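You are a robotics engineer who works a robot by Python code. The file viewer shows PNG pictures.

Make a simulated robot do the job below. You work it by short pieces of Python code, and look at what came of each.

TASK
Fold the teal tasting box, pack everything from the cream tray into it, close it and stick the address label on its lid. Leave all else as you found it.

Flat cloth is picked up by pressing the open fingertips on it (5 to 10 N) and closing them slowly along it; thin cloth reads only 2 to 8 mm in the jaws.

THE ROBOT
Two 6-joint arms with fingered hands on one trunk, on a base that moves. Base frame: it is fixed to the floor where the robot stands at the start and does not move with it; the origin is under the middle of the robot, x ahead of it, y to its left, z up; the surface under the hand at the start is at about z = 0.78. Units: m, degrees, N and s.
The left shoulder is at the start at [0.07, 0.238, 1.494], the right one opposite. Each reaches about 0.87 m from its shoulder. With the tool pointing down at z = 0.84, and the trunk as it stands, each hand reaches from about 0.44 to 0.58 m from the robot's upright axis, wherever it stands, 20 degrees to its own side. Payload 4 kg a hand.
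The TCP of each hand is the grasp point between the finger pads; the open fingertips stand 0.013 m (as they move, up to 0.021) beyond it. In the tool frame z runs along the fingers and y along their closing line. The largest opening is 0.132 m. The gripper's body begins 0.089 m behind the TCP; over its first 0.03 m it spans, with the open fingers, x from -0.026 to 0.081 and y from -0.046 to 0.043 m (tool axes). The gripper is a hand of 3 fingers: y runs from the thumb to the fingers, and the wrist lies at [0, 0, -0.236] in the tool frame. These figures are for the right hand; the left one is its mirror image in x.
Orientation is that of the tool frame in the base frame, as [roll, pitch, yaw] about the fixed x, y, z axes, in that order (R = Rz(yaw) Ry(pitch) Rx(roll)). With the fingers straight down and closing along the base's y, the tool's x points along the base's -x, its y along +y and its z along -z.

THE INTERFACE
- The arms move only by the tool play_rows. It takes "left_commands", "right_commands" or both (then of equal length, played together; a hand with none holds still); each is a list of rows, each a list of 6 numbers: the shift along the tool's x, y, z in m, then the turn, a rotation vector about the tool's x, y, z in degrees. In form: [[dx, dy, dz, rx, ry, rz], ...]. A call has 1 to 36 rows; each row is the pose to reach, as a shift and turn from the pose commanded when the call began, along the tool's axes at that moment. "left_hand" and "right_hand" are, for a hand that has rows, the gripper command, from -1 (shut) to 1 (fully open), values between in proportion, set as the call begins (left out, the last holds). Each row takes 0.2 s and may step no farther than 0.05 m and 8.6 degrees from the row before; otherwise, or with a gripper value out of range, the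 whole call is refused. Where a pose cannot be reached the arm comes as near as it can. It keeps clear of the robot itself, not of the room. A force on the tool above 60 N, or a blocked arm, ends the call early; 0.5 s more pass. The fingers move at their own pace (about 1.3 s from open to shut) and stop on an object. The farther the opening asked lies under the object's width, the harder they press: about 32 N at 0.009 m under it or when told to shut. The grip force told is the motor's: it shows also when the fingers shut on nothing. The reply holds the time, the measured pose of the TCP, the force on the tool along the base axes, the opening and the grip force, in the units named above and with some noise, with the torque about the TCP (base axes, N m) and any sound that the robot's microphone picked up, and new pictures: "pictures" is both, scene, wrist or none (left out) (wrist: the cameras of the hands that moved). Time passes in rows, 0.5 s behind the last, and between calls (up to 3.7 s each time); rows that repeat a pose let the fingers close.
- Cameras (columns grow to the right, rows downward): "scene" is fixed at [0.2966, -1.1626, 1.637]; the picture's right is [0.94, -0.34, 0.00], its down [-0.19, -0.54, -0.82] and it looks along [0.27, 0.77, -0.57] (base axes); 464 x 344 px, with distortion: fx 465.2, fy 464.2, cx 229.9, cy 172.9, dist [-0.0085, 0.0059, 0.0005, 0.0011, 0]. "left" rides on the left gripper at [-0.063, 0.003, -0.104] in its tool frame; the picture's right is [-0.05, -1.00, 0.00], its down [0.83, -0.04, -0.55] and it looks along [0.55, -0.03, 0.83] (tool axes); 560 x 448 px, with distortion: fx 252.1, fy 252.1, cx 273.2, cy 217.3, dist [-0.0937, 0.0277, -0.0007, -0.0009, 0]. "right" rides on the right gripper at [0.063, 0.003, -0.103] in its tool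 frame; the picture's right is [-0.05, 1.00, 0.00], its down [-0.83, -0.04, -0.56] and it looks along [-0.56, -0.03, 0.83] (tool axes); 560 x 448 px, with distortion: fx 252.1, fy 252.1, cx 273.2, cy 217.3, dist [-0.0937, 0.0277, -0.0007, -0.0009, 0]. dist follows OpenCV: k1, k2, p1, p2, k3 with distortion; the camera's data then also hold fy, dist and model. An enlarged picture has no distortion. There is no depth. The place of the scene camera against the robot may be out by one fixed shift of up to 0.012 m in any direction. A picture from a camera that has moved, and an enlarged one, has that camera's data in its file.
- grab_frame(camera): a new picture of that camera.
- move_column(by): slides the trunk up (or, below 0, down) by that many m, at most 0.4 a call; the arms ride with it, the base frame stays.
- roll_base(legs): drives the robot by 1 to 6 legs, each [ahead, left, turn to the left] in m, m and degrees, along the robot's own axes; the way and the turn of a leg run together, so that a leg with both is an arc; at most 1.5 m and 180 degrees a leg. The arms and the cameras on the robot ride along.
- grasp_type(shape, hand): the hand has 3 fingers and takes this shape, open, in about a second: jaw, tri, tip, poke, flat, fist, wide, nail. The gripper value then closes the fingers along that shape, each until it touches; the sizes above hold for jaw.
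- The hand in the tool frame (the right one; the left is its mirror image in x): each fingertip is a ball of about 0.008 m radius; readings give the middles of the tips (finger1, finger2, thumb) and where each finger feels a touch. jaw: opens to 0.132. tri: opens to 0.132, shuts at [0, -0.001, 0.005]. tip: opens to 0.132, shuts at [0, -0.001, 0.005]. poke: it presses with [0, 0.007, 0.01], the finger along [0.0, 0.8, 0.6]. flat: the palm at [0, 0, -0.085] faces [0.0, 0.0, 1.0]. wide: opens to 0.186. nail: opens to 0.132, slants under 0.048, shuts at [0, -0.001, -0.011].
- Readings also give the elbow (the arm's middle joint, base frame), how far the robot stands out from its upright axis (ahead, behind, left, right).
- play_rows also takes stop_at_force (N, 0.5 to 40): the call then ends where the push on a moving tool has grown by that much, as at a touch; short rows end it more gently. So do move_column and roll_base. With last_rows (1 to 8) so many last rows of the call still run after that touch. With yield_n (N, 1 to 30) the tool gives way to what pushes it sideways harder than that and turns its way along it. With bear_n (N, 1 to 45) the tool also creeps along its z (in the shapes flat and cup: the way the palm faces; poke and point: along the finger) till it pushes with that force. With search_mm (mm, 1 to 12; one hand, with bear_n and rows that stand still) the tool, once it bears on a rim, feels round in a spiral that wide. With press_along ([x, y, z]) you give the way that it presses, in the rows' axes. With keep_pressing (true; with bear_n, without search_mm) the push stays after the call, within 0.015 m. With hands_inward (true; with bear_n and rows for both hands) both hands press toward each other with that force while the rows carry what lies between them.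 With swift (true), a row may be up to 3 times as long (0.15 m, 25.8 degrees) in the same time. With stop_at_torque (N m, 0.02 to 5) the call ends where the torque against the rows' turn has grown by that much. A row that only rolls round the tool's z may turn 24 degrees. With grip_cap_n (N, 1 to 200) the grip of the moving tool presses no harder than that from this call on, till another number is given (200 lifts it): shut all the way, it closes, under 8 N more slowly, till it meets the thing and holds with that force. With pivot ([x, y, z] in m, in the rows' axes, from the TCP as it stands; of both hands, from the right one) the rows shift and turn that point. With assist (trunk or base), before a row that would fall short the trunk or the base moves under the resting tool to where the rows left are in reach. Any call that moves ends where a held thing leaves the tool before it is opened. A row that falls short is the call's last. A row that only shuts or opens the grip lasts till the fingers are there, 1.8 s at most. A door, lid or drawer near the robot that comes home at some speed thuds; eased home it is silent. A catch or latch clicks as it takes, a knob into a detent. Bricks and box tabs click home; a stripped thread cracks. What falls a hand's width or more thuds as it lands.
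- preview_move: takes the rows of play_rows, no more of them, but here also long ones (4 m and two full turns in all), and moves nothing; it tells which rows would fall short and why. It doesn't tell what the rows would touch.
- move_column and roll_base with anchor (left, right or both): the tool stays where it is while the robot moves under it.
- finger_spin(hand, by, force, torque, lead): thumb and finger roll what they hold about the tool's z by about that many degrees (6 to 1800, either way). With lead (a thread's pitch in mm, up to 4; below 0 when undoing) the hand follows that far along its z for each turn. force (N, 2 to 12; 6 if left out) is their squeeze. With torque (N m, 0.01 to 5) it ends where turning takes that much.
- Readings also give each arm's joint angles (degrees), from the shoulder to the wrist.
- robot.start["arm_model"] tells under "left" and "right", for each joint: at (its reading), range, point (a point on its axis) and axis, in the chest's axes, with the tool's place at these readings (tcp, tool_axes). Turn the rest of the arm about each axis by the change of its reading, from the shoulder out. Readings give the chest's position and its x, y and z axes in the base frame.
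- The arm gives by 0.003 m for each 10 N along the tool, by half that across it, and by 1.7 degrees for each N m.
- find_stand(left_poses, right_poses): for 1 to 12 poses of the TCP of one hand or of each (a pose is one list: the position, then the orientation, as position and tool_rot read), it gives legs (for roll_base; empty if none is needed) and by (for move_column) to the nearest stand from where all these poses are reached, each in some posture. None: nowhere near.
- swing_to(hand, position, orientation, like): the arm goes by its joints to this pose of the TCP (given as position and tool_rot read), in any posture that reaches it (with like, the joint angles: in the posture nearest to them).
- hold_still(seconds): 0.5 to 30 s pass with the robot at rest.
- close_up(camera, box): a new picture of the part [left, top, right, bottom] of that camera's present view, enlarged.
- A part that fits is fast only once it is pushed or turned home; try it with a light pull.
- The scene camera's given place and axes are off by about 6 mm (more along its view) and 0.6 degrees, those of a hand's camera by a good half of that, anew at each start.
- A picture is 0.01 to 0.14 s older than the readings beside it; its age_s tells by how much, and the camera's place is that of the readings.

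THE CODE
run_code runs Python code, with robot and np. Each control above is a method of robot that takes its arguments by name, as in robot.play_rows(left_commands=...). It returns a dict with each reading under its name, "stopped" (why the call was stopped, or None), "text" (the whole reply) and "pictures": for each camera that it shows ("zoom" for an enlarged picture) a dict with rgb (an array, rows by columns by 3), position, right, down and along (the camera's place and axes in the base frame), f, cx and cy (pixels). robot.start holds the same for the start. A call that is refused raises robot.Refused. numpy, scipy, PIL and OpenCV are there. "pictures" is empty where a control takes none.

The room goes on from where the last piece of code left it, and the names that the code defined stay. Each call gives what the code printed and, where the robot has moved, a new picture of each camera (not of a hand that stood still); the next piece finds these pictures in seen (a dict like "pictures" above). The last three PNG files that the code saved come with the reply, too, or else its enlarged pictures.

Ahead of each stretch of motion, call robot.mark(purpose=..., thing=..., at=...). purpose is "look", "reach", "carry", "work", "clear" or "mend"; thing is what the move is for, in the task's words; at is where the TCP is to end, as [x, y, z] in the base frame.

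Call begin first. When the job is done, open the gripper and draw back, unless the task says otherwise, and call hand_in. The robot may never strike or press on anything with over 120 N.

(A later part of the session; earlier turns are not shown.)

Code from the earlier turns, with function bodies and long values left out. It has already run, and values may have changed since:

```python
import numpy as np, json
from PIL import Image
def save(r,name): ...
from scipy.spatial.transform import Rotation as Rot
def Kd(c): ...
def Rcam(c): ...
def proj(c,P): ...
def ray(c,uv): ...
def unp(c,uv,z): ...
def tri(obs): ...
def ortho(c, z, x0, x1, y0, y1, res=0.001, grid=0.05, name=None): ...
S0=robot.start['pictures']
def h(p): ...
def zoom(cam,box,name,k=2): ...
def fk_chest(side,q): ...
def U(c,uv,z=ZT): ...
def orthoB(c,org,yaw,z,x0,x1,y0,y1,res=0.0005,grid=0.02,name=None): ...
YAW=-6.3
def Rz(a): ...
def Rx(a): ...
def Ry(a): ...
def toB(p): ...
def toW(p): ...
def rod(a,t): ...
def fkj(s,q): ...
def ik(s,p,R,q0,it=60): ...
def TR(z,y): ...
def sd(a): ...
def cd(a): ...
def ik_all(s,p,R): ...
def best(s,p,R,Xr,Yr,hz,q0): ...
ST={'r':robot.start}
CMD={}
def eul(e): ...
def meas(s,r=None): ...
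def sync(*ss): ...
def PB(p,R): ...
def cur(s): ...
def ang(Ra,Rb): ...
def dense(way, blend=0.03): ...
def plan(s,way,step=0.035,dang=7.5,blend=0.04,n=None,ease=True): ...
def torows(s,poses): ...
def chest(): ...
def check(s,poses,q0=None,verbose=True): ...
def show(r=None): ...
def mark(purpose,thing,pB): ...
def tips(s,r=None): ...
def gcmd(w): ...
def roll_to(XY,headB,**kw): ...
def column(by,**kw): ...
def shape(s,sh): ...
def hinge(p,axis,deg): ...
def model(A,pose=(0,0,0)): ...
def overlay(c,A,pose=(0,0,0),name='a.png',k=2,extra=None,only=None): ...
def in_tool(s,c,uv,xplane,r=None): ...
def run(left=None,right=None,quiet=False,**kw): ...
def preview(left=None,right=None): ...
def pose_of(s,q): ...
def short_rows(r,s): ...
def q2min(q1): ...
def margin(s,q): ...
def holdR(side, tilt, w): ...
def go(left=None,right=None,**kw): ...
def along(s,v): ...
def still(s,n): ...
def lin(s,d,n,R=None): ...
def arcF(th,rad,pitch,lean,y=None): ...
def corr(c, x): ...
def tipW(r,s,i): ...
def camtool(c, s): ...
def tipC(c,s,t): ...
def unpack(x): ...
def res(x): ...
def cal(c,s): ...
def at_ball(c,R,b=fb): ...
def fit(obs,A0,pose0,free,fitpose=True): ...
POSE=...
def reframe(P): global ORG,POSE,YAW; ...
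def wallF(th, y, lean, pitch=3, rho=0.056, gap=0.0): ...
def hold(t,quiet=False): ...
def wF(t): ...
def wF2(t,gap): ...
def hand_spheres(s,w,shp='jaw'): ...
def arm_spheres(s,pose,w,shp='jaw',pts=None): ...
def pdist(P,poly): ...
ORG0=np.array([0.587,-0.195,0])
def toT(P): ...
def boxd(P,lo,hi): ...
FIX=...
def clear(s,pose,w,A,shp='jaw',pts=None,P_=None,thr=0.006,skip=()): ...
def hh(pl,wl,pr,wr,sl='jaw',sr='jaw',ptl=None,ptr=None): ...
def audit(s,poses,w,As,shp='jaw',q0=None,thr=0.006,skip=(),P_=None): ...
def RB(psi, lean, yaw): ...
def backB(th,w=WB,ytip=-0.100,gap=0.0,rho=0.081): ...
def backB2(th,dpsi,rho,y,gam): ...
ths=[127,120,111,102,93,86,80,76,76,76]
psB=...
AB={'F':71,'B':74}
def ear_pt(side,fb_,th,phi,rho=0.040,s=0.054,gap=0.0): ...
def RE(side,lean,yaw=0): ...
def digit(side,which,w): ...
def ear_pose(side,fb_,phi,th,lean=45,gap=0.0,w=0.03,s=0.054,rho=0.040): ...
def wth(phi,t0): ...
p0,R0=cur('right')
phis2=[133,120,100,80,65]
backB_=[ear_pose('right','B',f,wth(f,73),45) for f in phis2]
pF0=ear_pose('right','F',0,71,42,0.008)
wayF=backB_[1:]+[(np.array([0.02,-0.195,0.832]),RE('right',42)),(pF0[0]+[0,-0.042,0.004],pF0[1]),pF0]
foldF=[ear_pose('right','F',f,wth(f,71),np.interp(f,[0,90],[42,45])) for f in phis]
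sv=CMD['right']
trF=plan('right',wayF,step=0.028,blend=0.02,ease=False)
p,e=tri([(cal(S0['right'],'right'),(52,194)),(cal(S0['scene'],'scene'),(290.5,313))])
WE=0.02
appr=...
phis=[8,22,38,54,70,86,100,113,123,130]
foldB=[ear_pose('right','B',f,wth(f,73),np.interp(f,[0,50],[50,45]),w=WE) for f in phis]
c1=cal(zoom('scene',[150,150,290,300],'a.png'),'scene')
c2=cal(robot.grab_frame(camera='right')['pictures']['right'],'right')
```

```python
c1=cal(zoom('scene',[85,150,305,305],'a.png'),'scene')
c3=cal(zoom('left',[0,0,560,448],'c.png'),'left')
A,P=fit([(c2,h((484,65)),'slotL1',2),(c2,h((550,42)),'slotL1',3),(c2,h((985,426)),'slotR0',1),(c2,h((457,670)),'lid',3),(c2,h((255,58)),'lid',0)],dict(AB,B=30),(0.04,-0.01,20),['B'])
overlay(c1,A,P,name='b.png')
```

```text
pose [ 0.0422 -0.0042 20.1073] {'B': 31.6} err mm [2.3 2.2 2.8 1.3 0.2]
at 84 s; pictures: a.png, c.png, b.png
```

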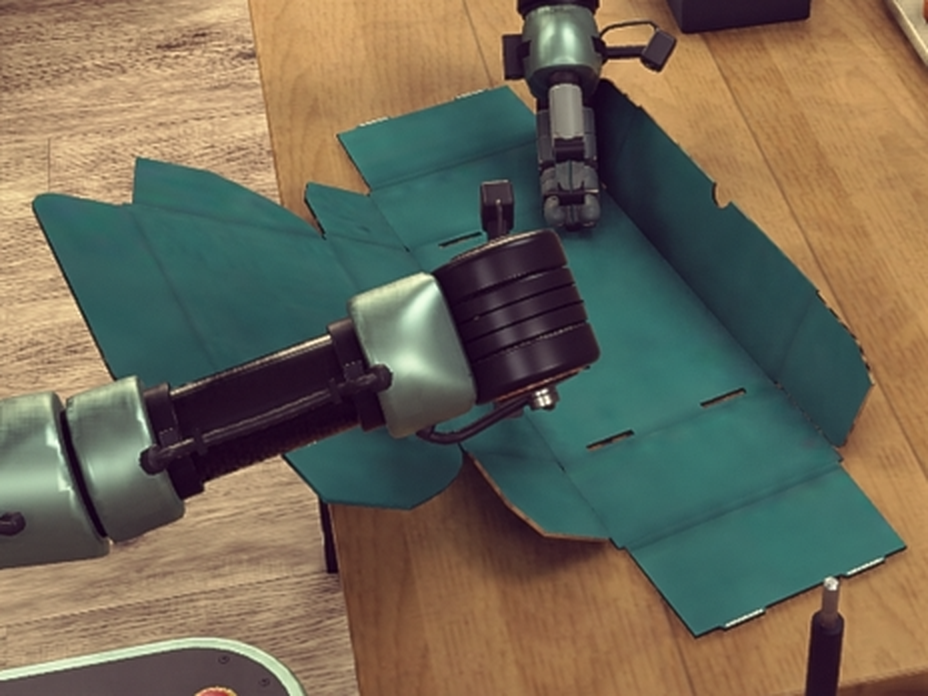

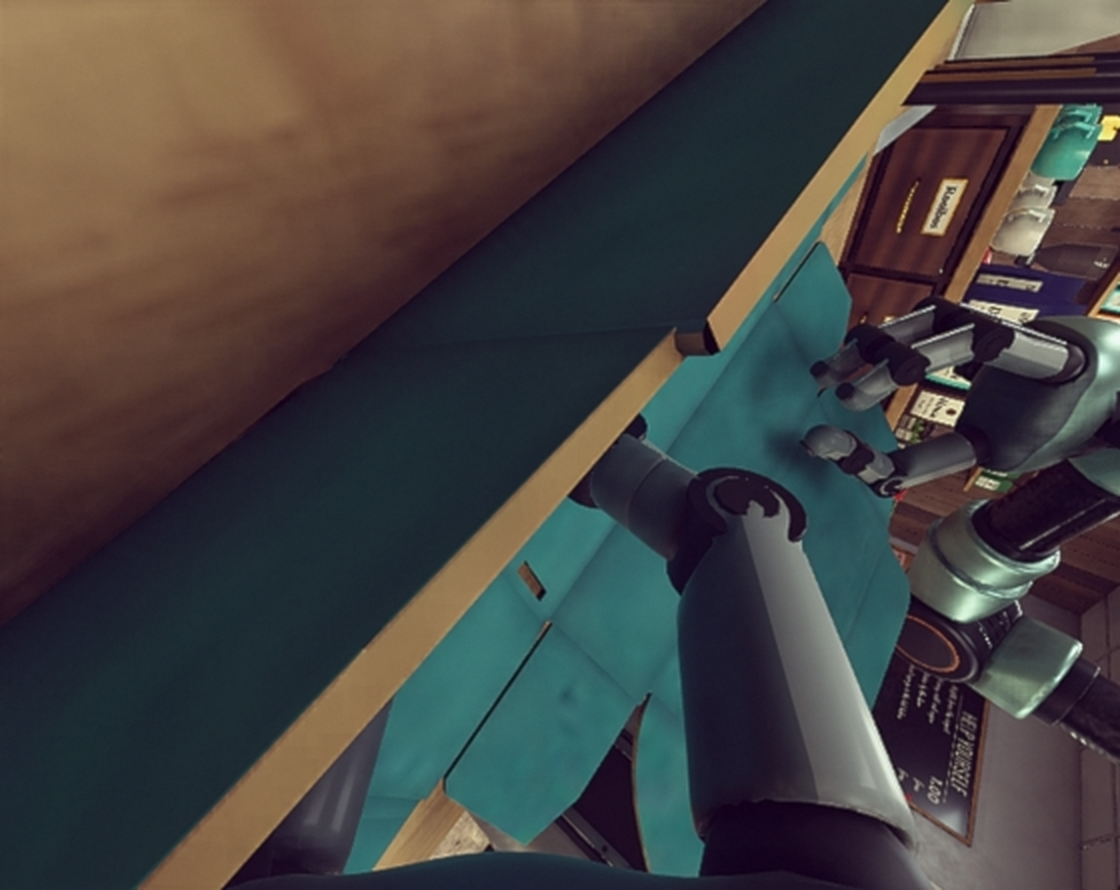

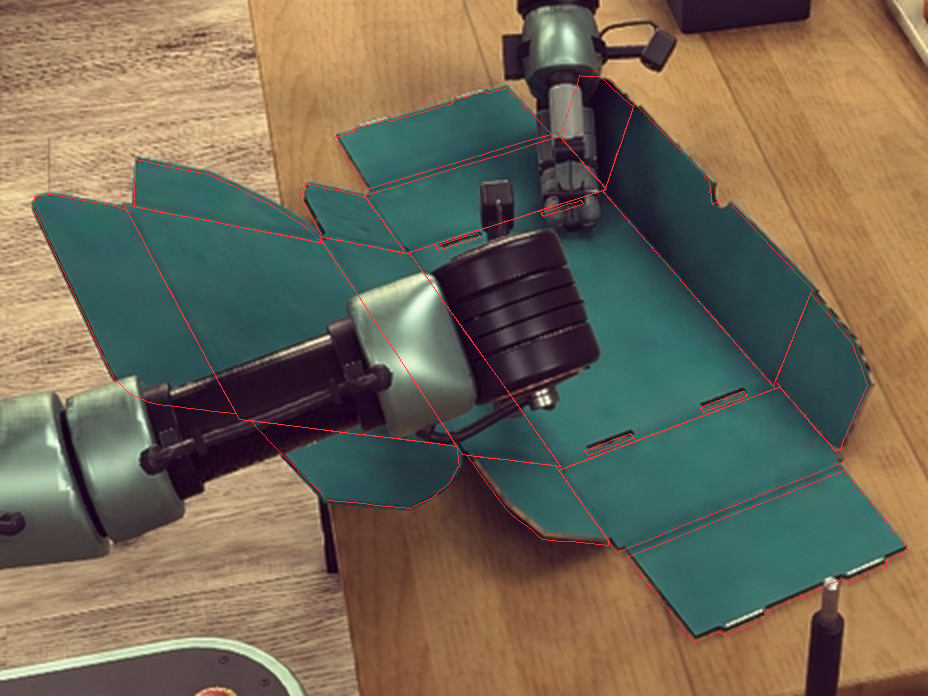

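```python
reframe(P); sync(); AB={'F':70,'B':32}
print(tips('left').round(3),tips('right').round(3),cur('right')[1].round(2))
from scipy.optimize import minimize
def dists(s,pose,w,A,shp='jaw',skip=(),pts=None):
    n,Pp,r=arm_spheres(s,pose,w,shp,pts); out=[]
    for k,poly in model(A,POSE).items():
        if k.startswith('slot'): continue
        d=pdist(Pp,poly)-r
        for i in range(len(n)):
            if any(a in n[i] and k in b for a,b in skip): d[i]=1
        out.append(d)
    T=toT(Pp)
    for k,(lo,hi) in FIX.items():
        d=boxd(T,lo,hi)-r
        for i in range(len(n)):
            if any(a in n[i] and k in b for a,b in skip): d[i]=1
        out.append(d)
    return np.concatenate(out)
def wallpt(th,rho,y,gap=0): return np.array([-0.076,y,0.783])+rho*np.array([-cd(th),0,sd(th)])-(0.012+gap)*np.array([sd(th),0,cd(th)])
SK=[('thtip',('B','lid','dR','eBR')),('th0',('B','lid')),('ftip',()),('fatip',('base','table','oR')),('fctip',('base','table','oR')),('fa0',('base','table')),('fc0',('base','table'))]
def holdpose(x,th=79):
    R=Rot.from_rotvec(x[:3]).as_matrix()@Rz(15)@Ry(25)@RE('right',50); w=x[3]
    return wallpt(th,x[4],x[5])-R@digit('right','th',w),R
def cost(x):
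    ps=holdpose(x); w=x[3]; f=[ps[0]+ps[1]@[k*0.012,w/2+0.008,0.005] for k in (1,-1)]; lo=min(f,key=lambda p:p[2])
    d=dists('right',ps,w,dict(AB,B=79),skip=SK)
    return 1e5*(lo[2]-0.7915)**2+2e3*np.sum(np.maximum(0,0.010-d)**2)-1.0*lo[1]+30*(lo[0]-0.005)**2+0.02*np.sum(x[:3]**2)
best_=None
for rho0 in (0.06,0.085):
    s_=minimize(cost,[0,0,0,0.11,rho0,-0.10],bounds=[(-1,1)]*3+[(0.06,0.13),(0.05,0.10),(-0.104,-0.085)],method='SLSQP',options=dict(maxiter=80,eps=1e-4))
    ps=holdpose(s_.x); w=s_.x[3]; print(s_.fun,s_.x.round(3),ps[0].round(3),'z',ps[1][:,2].round(2),'y',ps[1][:,1].round(2),[ (ps[0]+ps[1]@[k*0.012,w/2+0.008,0.005]).round(3) for k in (1,-1)])
    audit('right',[ps],w,dict(AB,B=79),thr=0.010)
    if best_ is None or s_.fun<best_.fun: best_=s_
```

```text
frame [ 0.6113 -0.2237  0.    ] 8.4 robot at [-0.411  0.162  1.294]
[[0.046 0.081 0.795]
 [0.024 0.091 0.797]
 [0.038 0.091 0.791]] [[-0.073 -0.052  0.848]
 [-0.078 -0.069  0.832]
 [-0.11  -0.049  0.84 ]] [[ 0.24  0.94  0.24]
 [ 0.66 -0.34  0.67]
 [ 0.71 -0.   -0.71]]
0.4340320678832684 [-0.777  0.062  0.416  0.118  0.1   -0.085] [-0.053 -0.074  0.838] z [-0.62 -0.13 -0.77] y [ 0.75  0.16 -0.64] [array([-0.008, -0.052,  0.792]), array([-0.003, -0.076,  0.792])]
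right rows 1 min margin -7.6 err 0.0888 jump 92 end q [  28.  -20.   63.  -33. -115.  -23.]
   0 m-7.6 {'fctip-base': 0.4, 'fc0-base': 9, 'fatip-base': 0.5, 'fa0-base': 9, 'thtip-lid': 3.0, 'th0-lid': -6.7, 'th1-lid': -2.6, 'forearm-lid': -14.9, 'forearm-T': -47.4, 'fctip-table': 3.2, 'fatip-table': 3.3}
0.23878069157443585 [ 0.004  0.031  0.475  0.128  0.086 -0.085] [-0.053 -0.042  0.835] z [-0.73  0.38 -0.56] y [ 0.66  0.61 -0.45] [array([-0.012,  0.012,  0.808]), array([-0.008, -0.005,  0.791])]
right rows 1 min margin 0.0 err 0.0842 jump 77 end q [  40.   -8.   36.   15. -115.  -32.]
   0 m0.0 {'fatip-base': 0.1, 'fa0-base': 7.1, 'thtip-B': 7.1, 'th0-B': 5.3, 'th1-B': 9, 'thtip-lid': 3.0, 'th0-lid': -7.8, 'th1-lid': -0.4, 'forearm-lid': -0.5, 'forearm-T': -44.2, 'elbow-T': -23.7, 'th1-dR': 9, 'forearm-dR': 5.8, 'fatip-table': 2.9, 'fa0-table': 9}
at 84 s; pictures: none, as the robot has not moved
```

```python
def ikB(s,pose,q0,stand=None):
    cp,cR=chest(); cp=toB(cp); cR=Rz(YAW).T@cR
    if stand is not None: cp=np.array([stand[0],stand[1],stand[3]]); cR=Rz(stand[2])
    q,e,pt=ik(s,cR.T@(pose[0]-cp),cR.T@pose[1],q0); return q,e,pt@cR.T+cp
SK=[('thtip',('B','lid','dR','eBR')),('fatip',('base','table','oR')),('fctip',('base','table','oR'))]
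def holdpose(x,th=79):
    R=Rot.from_rotvec(x[:3]).as_matrix()@Ry(25)@RE('right',68); w=x[3]
    return wallpt(th,x[4],x[5])-R@digit('right','th',w),R
STAND=(-0.42,0.09,-14.5,1.294)
def cost(x):
    ps=holdpose(x); w=x[3]; f=[ps[0]+ps[1]@[k*0.012,w/2+0.008,0.005] for k in (1,-1)]; lo=min(f,key=lambda p:p[2])
    q,e,pt=ikB('right',ps,[0,15,0,90,70,-95,20],STAND)
    d=dists('right',ps,w,dict(AB,B=79),skip=SK,pts=pt)
    return 1e5*(lo[2]-0.7915)**2+4e3*np.sum(np.maximum(0,0.007-d)**2)-1.5*lo[1]+10*(lo[0]-0.005)**2+0.02*np.sum(x[:3]**2)+1e3*e*e+0.003*max(0,8-margin('right',q))**2
best_=None
for rho0,w0 in ((0.06,0.10),(0.085,0.12)):
    s_=minimize(cost,[0,0,0,w0,rho0,-0.10],bounds=[(-1,1)]*3+[(0.06,0.13),(0.05,0.10),(-0.104,-0.09)],method='SLSQP',options=dict(maxiter=80,eps=3e-4))
    ps=holdpose(s_.x); w=s_.x[3]; print(round(s_.fun,3),s_.x.round(3),ps[0].round(3),'z',ps[1][:,2].round(2),'y',ps[1][:,1].round(2),[ (ps[0]+ps[1]@[k*0.012,w/2+0.008,0.005]).round(3) for k in (1,-1)])
    for st in (STAND,None):
        q,e,pt=ikB('right',ps,[0,15,0,90,70,-95,20],st); print('  ',q.round(),round(e,4),pt[4].round(3))
    print('  ',clear('right',ps,w,dict(AB,B=79),pts=pt,thr=0.009))
    if best_ is None or s_.fun<best_.fun: best_=s_
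```

```text
0.263 [-0.257  0.009 -0.462  0.062  0.05  -0.09 ] [-0.067 -0.114  0.818] z [ 0.24  0.79 -0.57] y [ 0.78 -0.5  -0.36] [array([-0.028, -0.125,  0.809]), array([-0.042, -0.134,  0.792])]
   [ -5.  12.   0.  95.  67. -87.  28.] 0.0 [-0.125 -0.3    0.951]
   [ -3.  23.   0.  90.  79. -86.  25.] 0.0 [-0.125 -0.3    0.951]
   {'thtip-B': 3.0, 'th0-B': 6.4, 'th1-B': 7.8, 'fatip-oR': 0.4, 'fa0-oR': 4.3, 'fa1-oR': 6.3, 'palm-dR': 6.8, 'fatip-table': 3.2, 'fa0-table': 7.1}
2.772 [-0.131 -0.022  0.187  0.13   0.083 -0.104] [-0.035 -0.099  0.833] z [-0.31  0.83 -0.46] y [ 0.9   0.12 -0.41] [array([ 0.033, -0.08 ,  0.81 ]), array([ 0.026, -0.093,  0.792])]
   [  26.    2.    0.   55.   55. -115.    0.] 0.0111 [ 0.039 -0.295  0.942]
   [  30.   10.    0.   48.   58. -115.   -6.] 0.0243 [ 0.039 -0.296  0.942]
   {'fatip-base': 0.3, 'fa0-base': 6.3, 'thtip-B': 5.3, 'th0-B': 3.1, 'th1-B': 4.6, 'thtip-lid': 3.0, 'th0-lid': -1.5, 'th1-lid': 4.0, 'th0-eBR': 6.1, 'th1-eBR': 6.5, 'thtip-dR': 3.6, 'th0-dR': -3.7, 'th1-dR': -8.7, 'fatip-table': 3.1}
at 84 s; pictures: none, as the robot has not moved
```

```python
WE=0.03
def ear_pose(side,fb_,phi,th,lean=45,gap=0.0,w=0.03,s=0.054,rho=0.040,yaw=0):
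    R=RE(side,lean,yaw); c=ear_pt(side,fb_,th,phi,rho=rho,s=s,gap=gap); return c-R@digit(side,'th' if fb_=='B' else 'f',w),R
pF0=ear_pose('right','F',0,70,35,0.012,WE,s=0.05,rho=0.044)
p0,R0=cur('right')
appr=plan('right',[(p0+[0.03,-0.035,0.035],R0),(pF0[0]-pF0[1][:,2]*0.065+[-0.02,0,0],pF0[1]),(pF0[0]-pF0[1][:,2]*0.045,pF0[1]),pF0],step=0.04,blend=0.03)
push=[ear_pose('right','F',f,t,35,0,WE,s=0.05,rho=0.044) for f,t in [(0,70),(8,73),(18,76),(28,78)]]
audit('right',appr+push,WE,[AB]*len(appr)+[dict(AB,eFR=f,F=t) for f,t in [(0,70),(8,73),(18,76),(28,78)]],skip=('fctip-eFR','fatip-eFR'),thr=0.005)
mark('work','fold the ears of the teal tasting box',push[-1][0])
r=go(right=appr+push+[push[-1]]*3,right_hand=gcmd(WE))
if r:
    c1=cal(zoom('scene',[170,160,310,300],'a.png'),'scene'); overlay(c1,dict(AB,eFR=28,F=78),POSE,name='a.png')
    c2=cal(robot.grab_frame(camera='right')['pictures']['right'],'right'); overlay(c2,dict(AB,eFR=28,F=78),POSE,name='b.png')
```

```text
right rows 13 min margin 8.4 err 0.0000 jump 17 end q [  30.   12.   60.   44. -103.  -16.]
t 88.2 stopped: None
  left B [0.0381 0.0924 0.7896] z [-0.291 -0.696 -0.656] y [ 0.287  0.59  -0.754] F [ 2.  3. 25.] T [ 0.31 -0.11  0.  ] w 0.0 g 4.9 dev [-0.0001 -0.0001  0.    ]
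  right B [ 0.0487 -0.1811  0.8226] z [ 0.002  0.578 -0.816] y [1.    0.001 0.003] F [ 1.  -0.2 -0.3] T [-0.04  0.01 -0.01] w 0.0308 g 0.0 dev [-0.0008 -0.0027 -0.0033]
   | left_mean force: [1.51, 3.25, 26.51]
   | left_still pressing with: 26
   | left_touch: [[-0.0109, 0.0145, -0.0059], [0.0118, 0.0144, -0.0063], -]
   | right_mean force: [1.37, 0.31, -0.37]
   | right_touch: [[0.0146, 0.0162, 0.0064], -, -]
   | right joints allow a turn about the tool's z of: [180.0, -150.0]
at 88 s; pictures: scene, right, a.png, b.png
```

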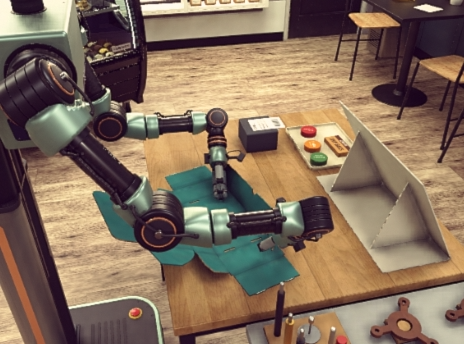

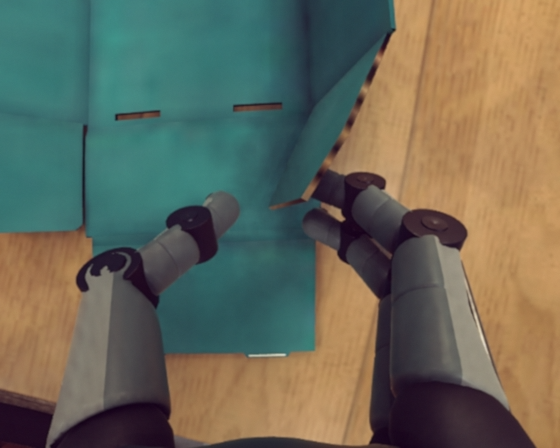

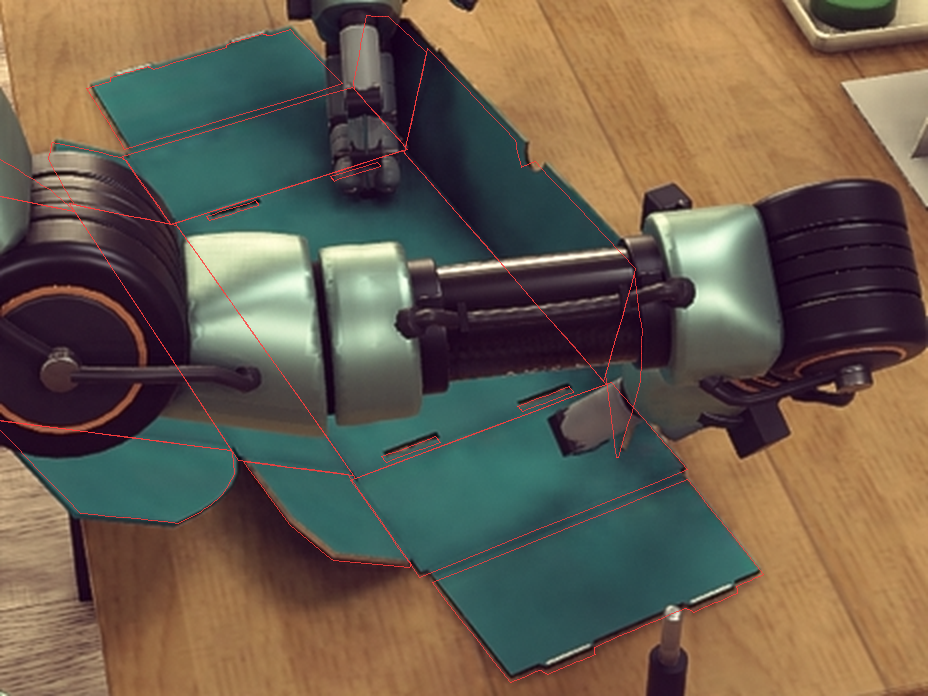

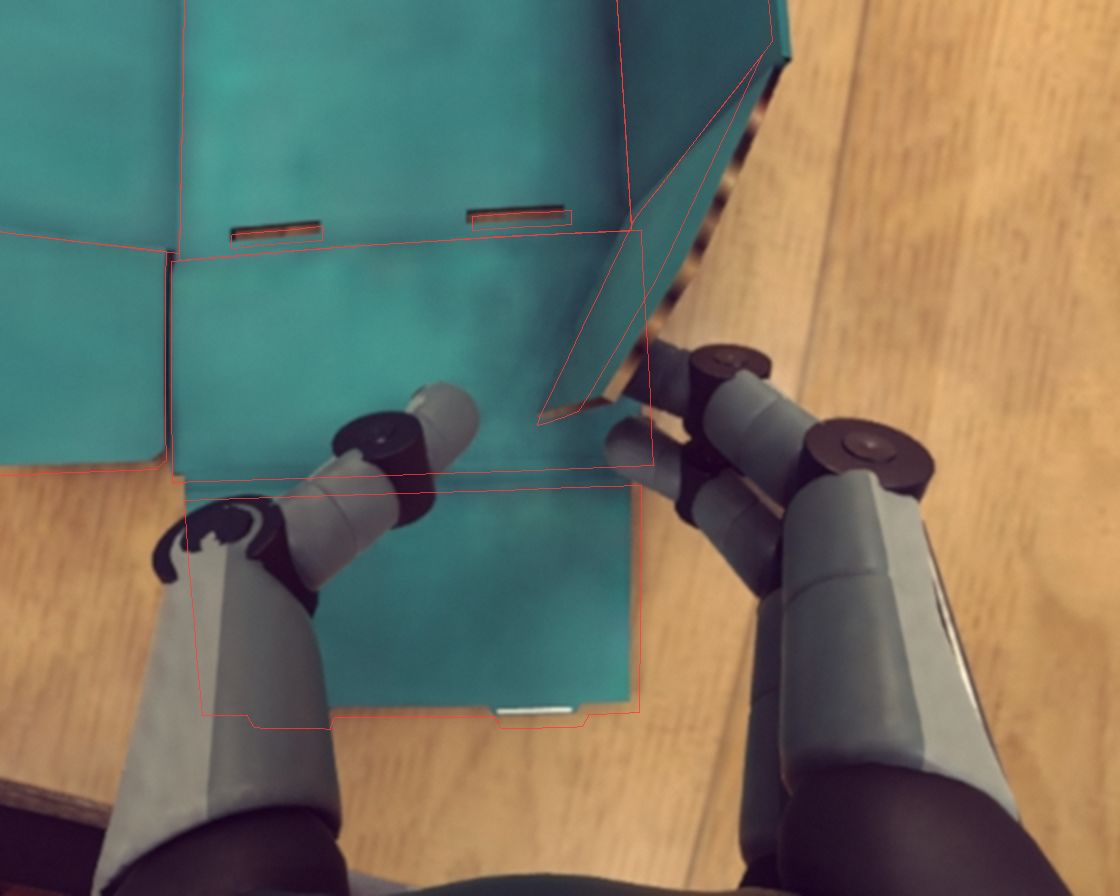

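```python
sync('right')
seq=[(40,77),(55,76),(70,75),(85,74),(100,73),(112,72),(122,71),(130,70)]
push=[ear_pose('right','F',f,t,np.interp(f,[30,130],[35,42]),0,WE,s=np.interp(f,[30,130],[0.052,0.054]),rho=0.042) for f,t in seq]
audit('right',push,WE,[dict(AB,eFR=f,F=t) for f,t in seq],skip=('fctip-eFR','fatip-eFR'),thr=0.005)
mark('work','fold the ears of the teal tasting box',push[-1][0])
r=go(right=push+[push[-1]]*6)
if r:
    c1=cal(zoom('scene',[170,160,310,300],'a.png'),'scene'); overlay(c1,dict(AB,eFR=130,F=70),POSE,name='a.png')
    c2=cal(robot.grab_frame(camera='right')['pictures']['right'],'right'); overlay(c2,dict(AB,eFR=130,F=70),POSE,name='b.png')
```

```text
right rows 8 min margin 8.9 err 0.0000 jump 4 end q [  21.    8.   75.   50. -105.   -9.]
t 91.1 stopped: None
  left B [0.0381 0.0924 0.7896] z [-0.292 -0.697 -0.654] y [ 0.287  0.589 -0.756] F [ 2.1  2.8 25.5] T [ 0.29 -0.14  0.  ] w 0.0 g 4.8 dev [-0.0001 -0.0001  0.    ]
  right B [ 0.0209 -0.101   0.8367] z [ 0.002  0.665 -0.747] y [ 1.    -0.004 -0.001] F [-1.1 -0.7  0.9] T [-0.01 -0.03  0.02] w 0.0308 g 0.0 dev [-0.0003  0.0017  0.0018]
   | left_mean force: [2.12, 3.2, 26.32]
   | left_still pressing with: 26
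   | left_touch: [[-0.0112, 0.015, -0.005], [0.0119, 0.015, -0.007], -]
   | right_mean force: [-0.17, -0.73, 0.3]
   | right_touch: [[0.0161, 0.0301, 0.0098], -, -]
   | right joints allow a turn about the tool's z of: [180.0, -160.0]
at 91 s; pictures: scene, right, a.png, b.png
```

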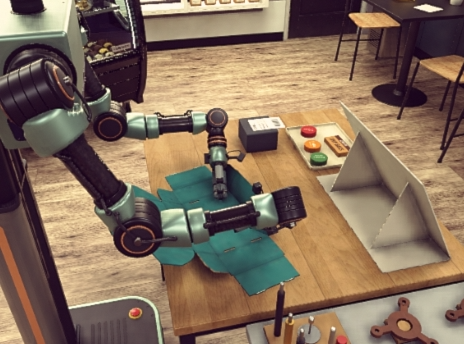

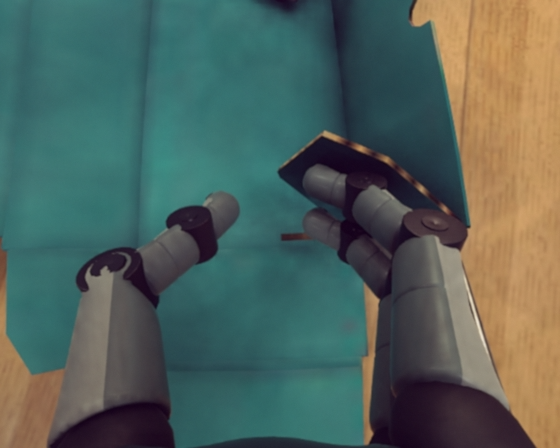

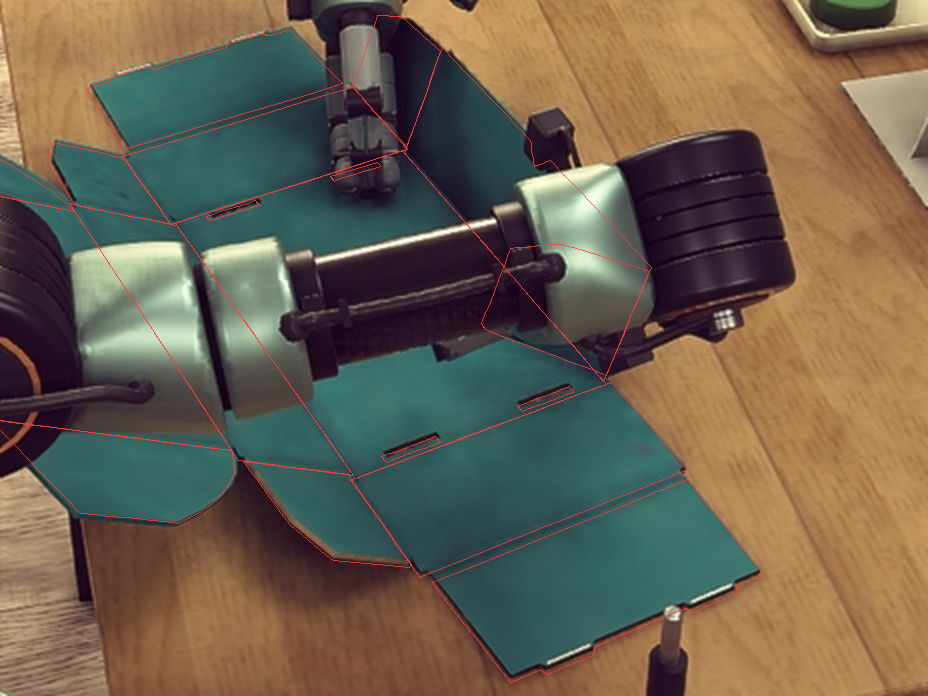

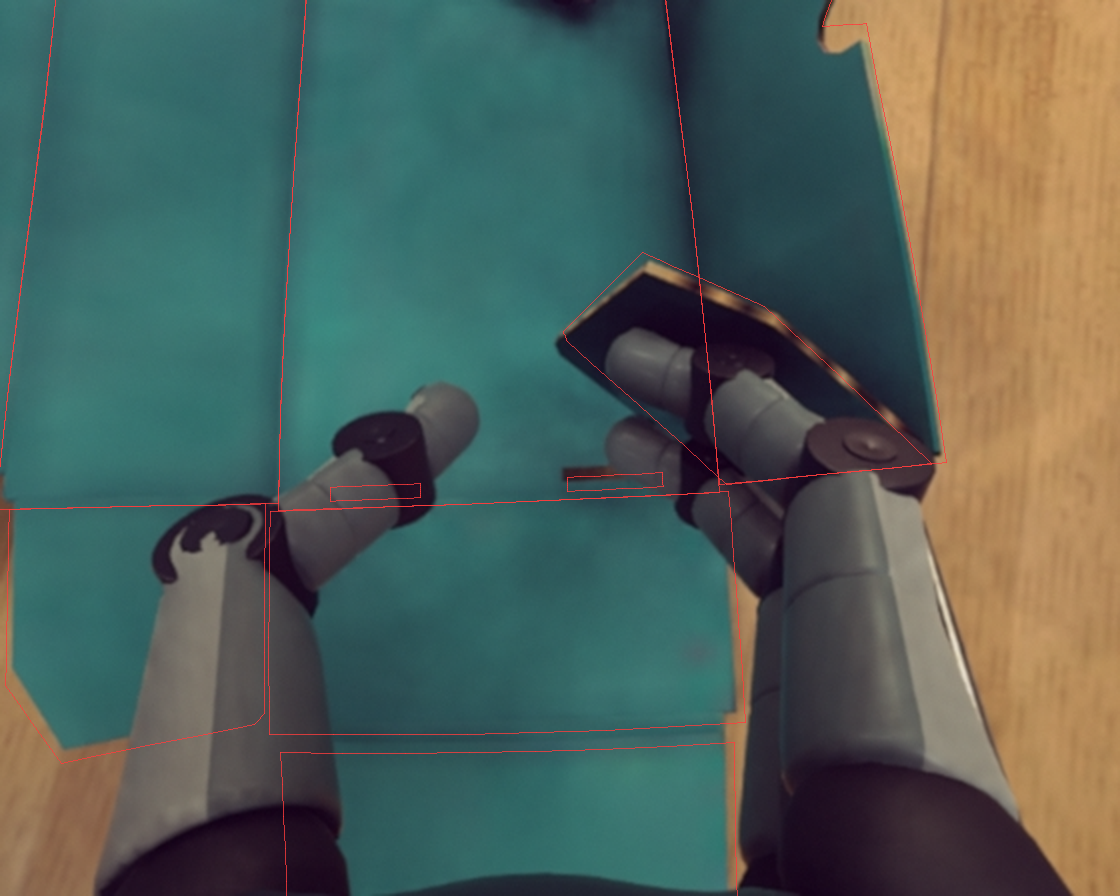

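```python
sync('right')
seq=[(136,70),(142,70),(148,70),(153,70)]
push=[ear_pose('right','F',f,t,np.interp(f,[130,153],[42,42]),0,WE,s=np.interp(f,[130,153],[0.055,0.058]),rho=0.042,yaw=np.interp(f,[130,153],[0,12])) for f,t in seq]
audit('right',push,WE,[dict(AB,eFR=f,F=t) for f,t in seq],skip=('fctip-eFR','fatip-eFR'),thr=0.003)
r=go(right=push,stop_at_force=2.5)
r=hold(2.0)
c2=cal(robot.grab_frame(camera='right')['pictures']['right'],'right'); overlay(c2,dict(AB,eFR=150,F=70),POSE,name='b.png')
```

```text
right rows 4 min margin 5.6 err 0.0000 jump 5 end q [  29.    4.   62.   42. -109.  -21.]
   1 m6.9 {'fc1-eFR': 2.4}
   2 m6.0 {'fc0-eFR': 2.8, 'fc1-eFR': -0.0, 'fa1-eFR': 2.3}
   3 m5.6 {'fa2-F': 1.3, 'fc0-eFR': 1.8, 'fc1-eFR': -2.0, 'fa0-eFR': 1.7, 'fa1-eFR': -2.1, 'fa2-eFR': 0.9}
t 92.4 stopped: None
  left B [0.0382 0.0923 0.7896] z [-0.293 -0.697 -0.655] y [ 0.285  0.59  -0.756] F [ 1.6  2.2 26.6] T [ 0.29 -0.12  0.05] w 0.0 g 5.1 dev [-0.     -0.0001  0.    ]
  right B [ 0.0362 -0.0876  0.8298] z [-0.14   0.654 -0.743] y [ 0.978  0.207 -0.001] F [-1.1 -1.1  1.1] T [ 0.03 -0.01 -0.04] w 0.0321 g 0.0 dev [ 0.0006 -0.0011 -0.001 ]
   | left_still pressing with: 26
   | left_touch: [[-0.0108, 0.0147, -0.0056], [0.0119, 0.0151, -0.0076], -]
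   | right_touch: [[0.0126, 0.0459, -0.0055], -, -]
   | right joints allow a turn about the tool's z of: [190.0, -150.0]
t 94.4 stopped: None
  left B [0.0381 0.0924 0.7896] z [-0.292 -0.697 -0.654] y [ 0.287  0.589 -0.756] F [ 2.7  2.7 26.7] T [ 0.29 -0.08  0.02] w 0.0 g 5.0 dev [-0.0001 -0.0001  0.    ]
  right B [ 0.036  -0.0877  0.8298] z [-0.137  0.655 -0.743] y [ 0.979  0.204 -0.   ] F [-0.7  0.2  0.5] T [ 0.02 -0.01 -0.01] w 0.0312 g 0.0 dev [ 0.0004 -0.0011 -0.001 ]
   | left_mean force: [1.84, 3.44, 26.17]
   | left_still pressing with: 26
   | left_touch: [[-0.0114, 0.0144, -0.006], [0.0124, 0.0148, -0.0064], -]
   | right_mean force: [-0.36, -0.66, 0.18]
   | right_touch: [[0.0122, 0.0465, -0.0051], -, -]
at 94 s; pictures: scene, right, b.png
```

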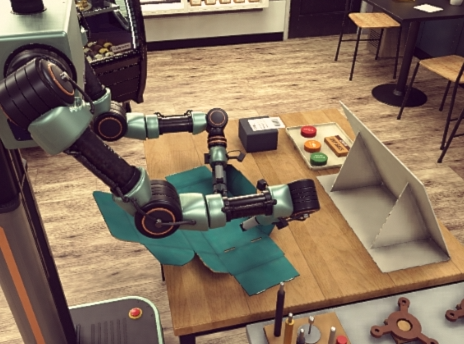

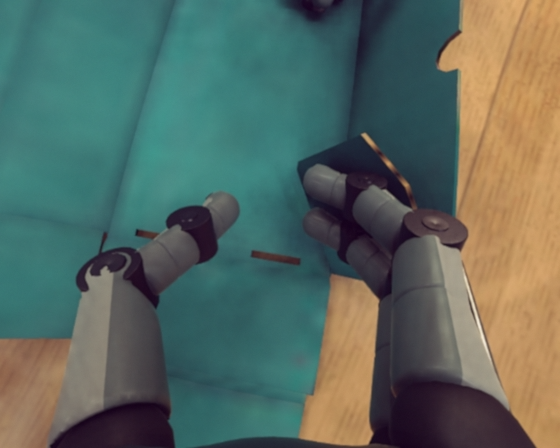

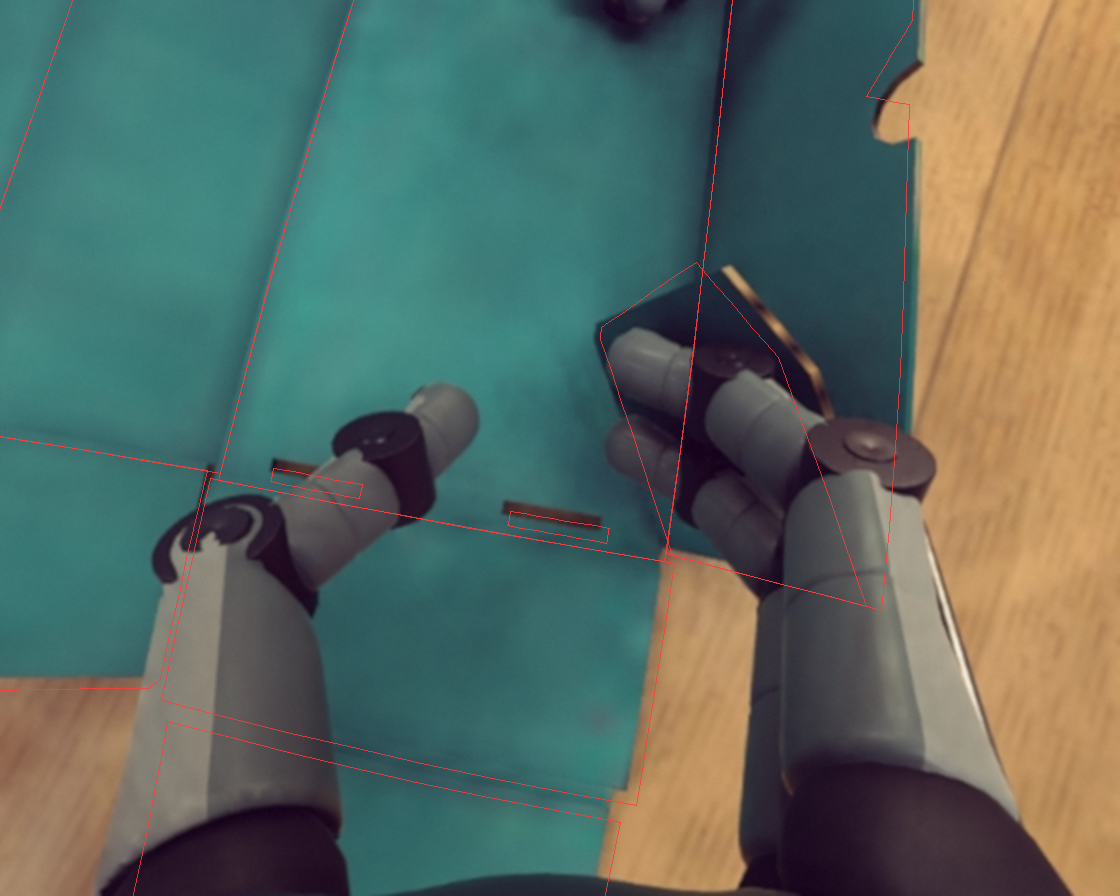

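```python
cs=cal(S0['scene'],'scene')
p,e=tri([(cal(S0['right'],'right'),(80,196)),(cs,(276.5,335))]); print('tall tool base',((p-ORG0)@Rz(-6.3)).round(3),e)
for z in (0.86,0.88,0.90,0.92): print(z,((unp(cs,(281.5,282),z)[0]-ORG0)@Rz(-6.3)).round(3))
A,P=fit([(c2,h((505,502)),'slotR0',0),(c2,h((601,517)),'slotR0',1),(c2,h((273,460)),'slotR1',1),(c2,h((626,789)),'oR',1),(c2,h((918,62)),'F',2),(c2,h((914,139)),'F',4),(c2,h((725,268)),'eFR',3),(c2,h((148,677)),'eBR',1),(c1,h((759,571)),'iR',1),(c1,h((513,675)),'iR',10),(c1,h((175,522)),'dR',4)],dict(AB,eFR=153),POSE,['F','eFR','B'])
```

```text
tall tool base [ 0.06  -0.412  0.773] [0.0011421444166953558, 0.0011421444166951396]
0.86 [ 0.088 -0.344  0.86 ]
0.88 [ 0.081 -0.361  0.88 ]
0.9 [ 0.074 -0.378  0.9  ]
0.92 [ 0.067 -0.395  0.92 ]
pose [-0.0063  0.0021  1.1998] {'F': 54.6, 'eFR': 139.3, 'B': 33.1} err mm [1.7 0.9 3.1 1.8 3.6 4.1 0.5 1.6 0.6 3.8 1.2]
at 94 s; pictures: none, as the robot has not moved
```

```python
FIX['tools']=([0.045,-0.55,0.7],[0.15,-0.400,0.945])
POSE=(-0.002,0.002,0.0); reframe(POSE); sync(); AB={'F':68,'B':33,'eFR':80}
def REB(psi,lean,yaw):
    z=np.array([sd(yaw)*sd(lean),cd(yaw)*sd(lean),-cd(lean)]); return TR(z,[sd(psi),0,cd(psi)])
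def earB(phi,th,psi,lean,yaw,gap=0.0,s=0.052,rho=0.045):
    R=REB(psi,lean,yaw); return ear_pt('right','B',th,phi,rho=rho,s=s,gap=gap)-R@digit('right','th',WE),R
pB=earB(0,33,55,66,20,gap=0.004,rho=0.048)
way=[ear_pose('right','F',115,70,42,0,WE),ear_pose('right','F',75,70,42,0.004,WE),(np.array([-0.03,-0.205,0.835]),REB(75,50,12)),(pB[0]-pB[1][:,2]*0.04+[0.004,-0.004,0.004],pB[1])]
ps=plan('right',way,step=0.03,blend=0.025)
audit('right',ps,WE,[dict(AB,eFR=e) for e in [145,125,100,85]+[78]*(len(ps)-4)],thr=0.005)
seq=[(0,33),(6,38),(14,45),(25,51),(40,55),(55,57),(70,58),(85,58),(100,57),(115,56),(128,55),(138,54),(146,53)]
foldB=[earB(f,t,np.interp(f,[0,60,146],[55,72,75]),np.interp(f,[0,60,146],[66,52,45]),np.interp(f,[0,60,146],[20,10,-8]),s=np.interp(f,[0,146],[0.052,0.054]),rho=np.interp(f,[0,60],[0.048,0.042])) for f,t in seq]
audit('right',[pB]+foldB,WE,[AB]+[dict(AB,eBR=f,B=t) for f,t in seq],skip=('thtip-eBR',),thr=0.005)
mark('reach','ears of the teal tasting box',ps[-1][0])
r=go(right=ps)
if r:
    c1=cal(zoom('scene',[170,160,310,300],'a.png'),'scene'); overlay(c1,AB,POSE,name='a.png')
    c2=cal(robot.grab_frame(camera='right')['pictures']['right'],'right'); overlay(c2,AB,POSE,name='b.png')
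```

```text
frame [ 0.6091 -0.222   0.    ] 8.4 robot at [-0.408  0.159  1.293]
right rows 10 min margin 6.4 err 0.0000 jump 10 end q [ -7.  38.  77. 106. -86. -56.]
   0 m6.4 {'fc1-eFR': 4.5}
   4 m14.6 {'wrist-tools': -5.6}
   5 m18.5 {'ft-tools': -8.6, 'wrist-tools': -18.4}
   6 m22.9 {'ft-tools': -14.5, 'wrist-tools': -20.5}
right rows 14 min margin 2.2 err 0.0000 jump 58 end q [  11.    9.   88.   53. -113.  -15.]
   1 m30.8 {'th0-eBR': 3.8, 'th1-eBR': 3.3}
   5 m22.8 {'wrist-tools': -11.9}
   6 m19.4 {'wrist-tools': -12.5}
   7 m15.8 {'wrist-tools': 3.3}
t 96.7 stopped: stopped in row 10 (right hand): the arm was blocked (hand on something outside); the commanded pose is now the measured one
  left B [0.0317 0.0935 0.7912] z [-0.3   -0.703 -0.645] y [ 0.283  0.581 -0.764] F [-8.4  3.9 30.5] T [0.2  0.04 0.  ] w 0.0 g 5.1 dev [-0.0083  0.0032  0.0016]
  right B [-0.0641 -0.2081  0.8479] z [ 0.24   0.798 -0.553] y [0.897 0.035 0.441] F [-0.3  0.3 -0.2] T [-0.05  0.04  0.01] w 0.0311 g 0.1 dev [0. 0. 0.]
   | left_still pressing with: 26
   | left_touch: [[-0.0112, 0.0144, -0.0064], [0.0121, 0.0146, -0.0073], [0.0015, -0.0021, 0.0016]]
   | right joints allow a turn about the tool's z of: [210.0, -130.0]
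   | the right wrist leant on something, up to 67 N
   | hardest press of base, trunk or arm so far: 67 N
   | stops so far: 1
   | stopped in row 10 (right hand): the arm was blocked (hand on something outside); the commanded pose is now the measured one
at 97 s; hardest press of base, trunk or arm so far: 67 N; pictures: scene, right, left, a.png, b.png
```

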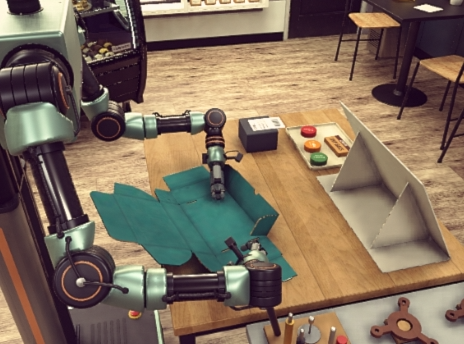

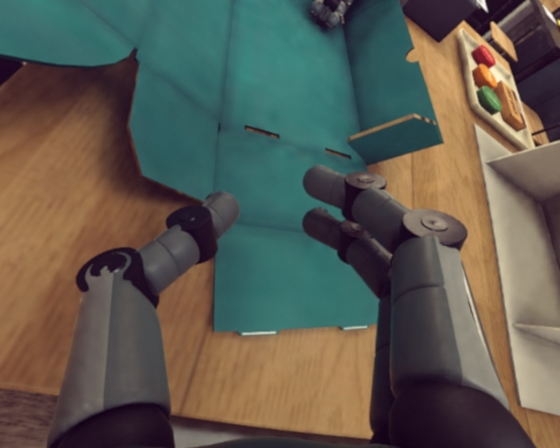

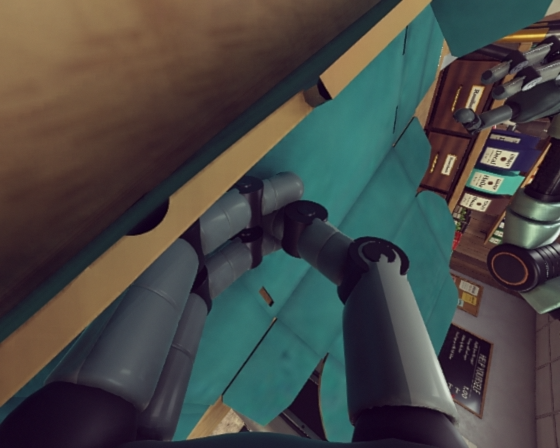

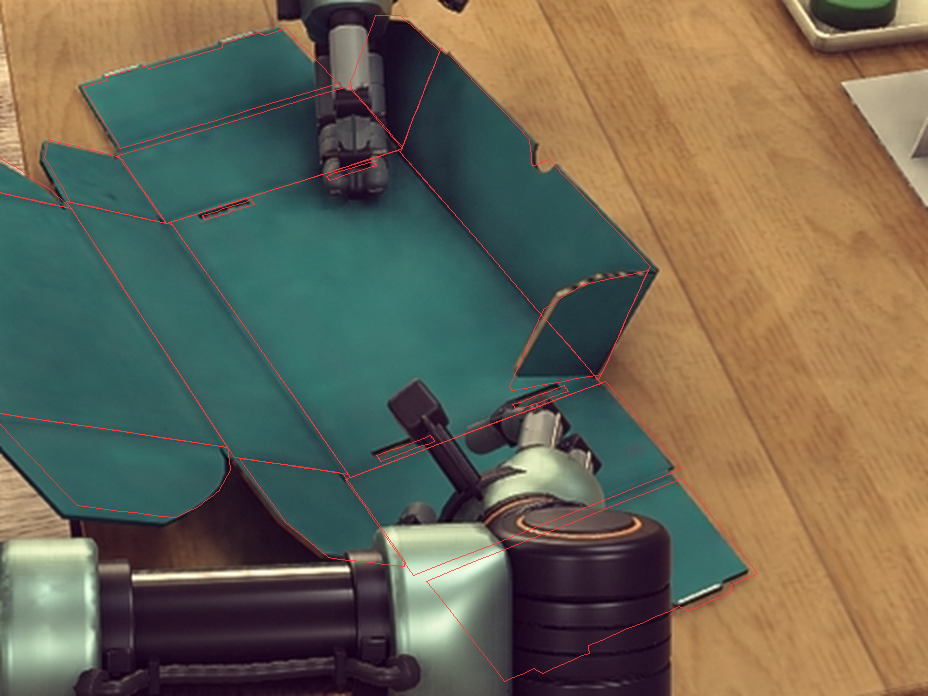

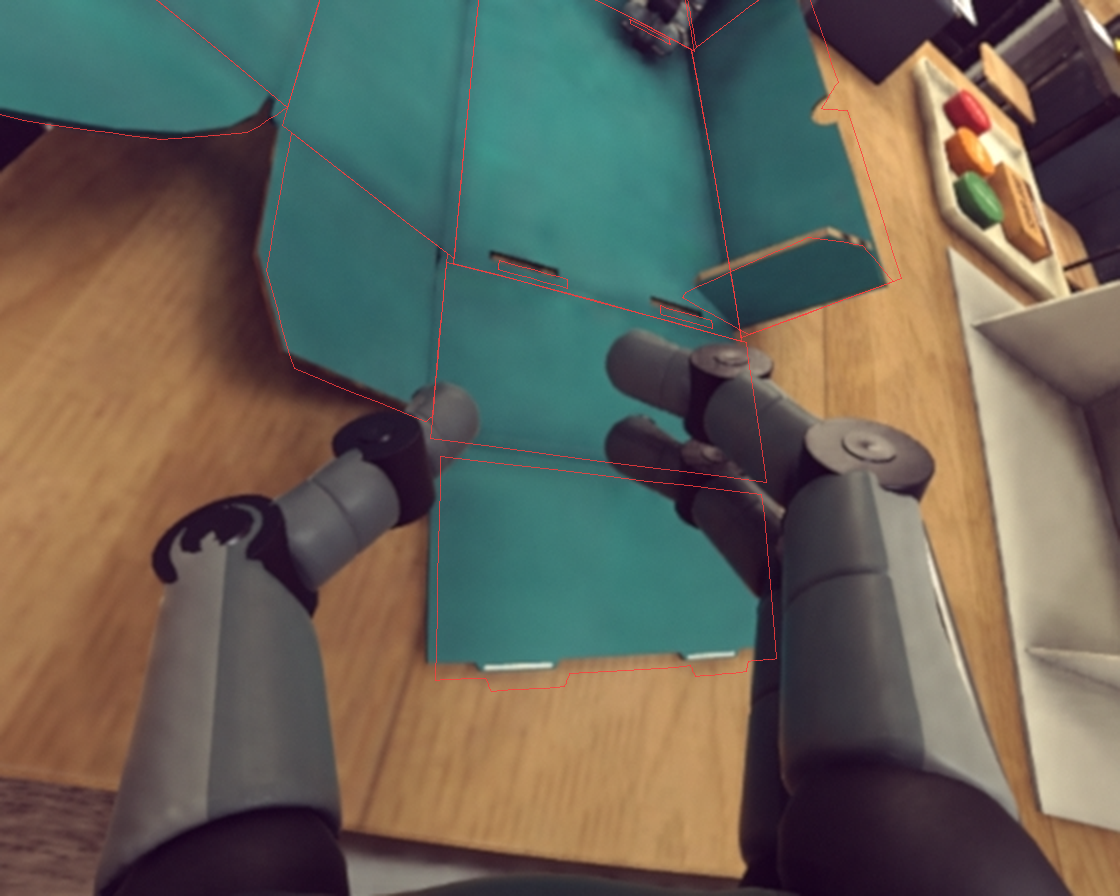

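```python
c1=cal(zoom('scene',[235,255,365,344],'a.png'),'scene')
I=Image.fromarray(S0['scene']['rgb']).crop((235,255,365,344)).resize((928,635),Image.LANCZOS); I.save('b.png')
sync()
o=check('right',[cur('right')]); pts=o[0][1]; print('wrist (table frame)',toT(pts[4]).round(3),'elbow',toT(pts[2]).round(3))
print(clear('right',cur('right'),WE,AB,pts=pts,thr=0.03))
print(ST['r']['robot x, y, heading'],toB(ST['r']['chest position']),ST['r']['chest axes'])
```

```text
right rows 1 min margin 24.3 err 0.0000 jump 1 end q [  4.  34.  78.  90. -91. -39.]
wrist (table frame) [ 0.009 -0.439  0.978] elbow [-0.299 -0.387  1.033]
{'body-tools': 9, 'ft-tools': -3.0, 'abox-tools': 9, 'wrist-tools': -4.0}
[0.1799, -0.1257, -6.0] [-0.41489687  0.1637357   1.2937    ] [[0.9943, -0.1062, 0.0055], [0.1062, 0.9943, -0.0017], [-0.0053, 0.0023, 1.0]]
at 97 s; hardest press of base, trunk or arm so far: 67 N; pictures: a.png, b.png
```

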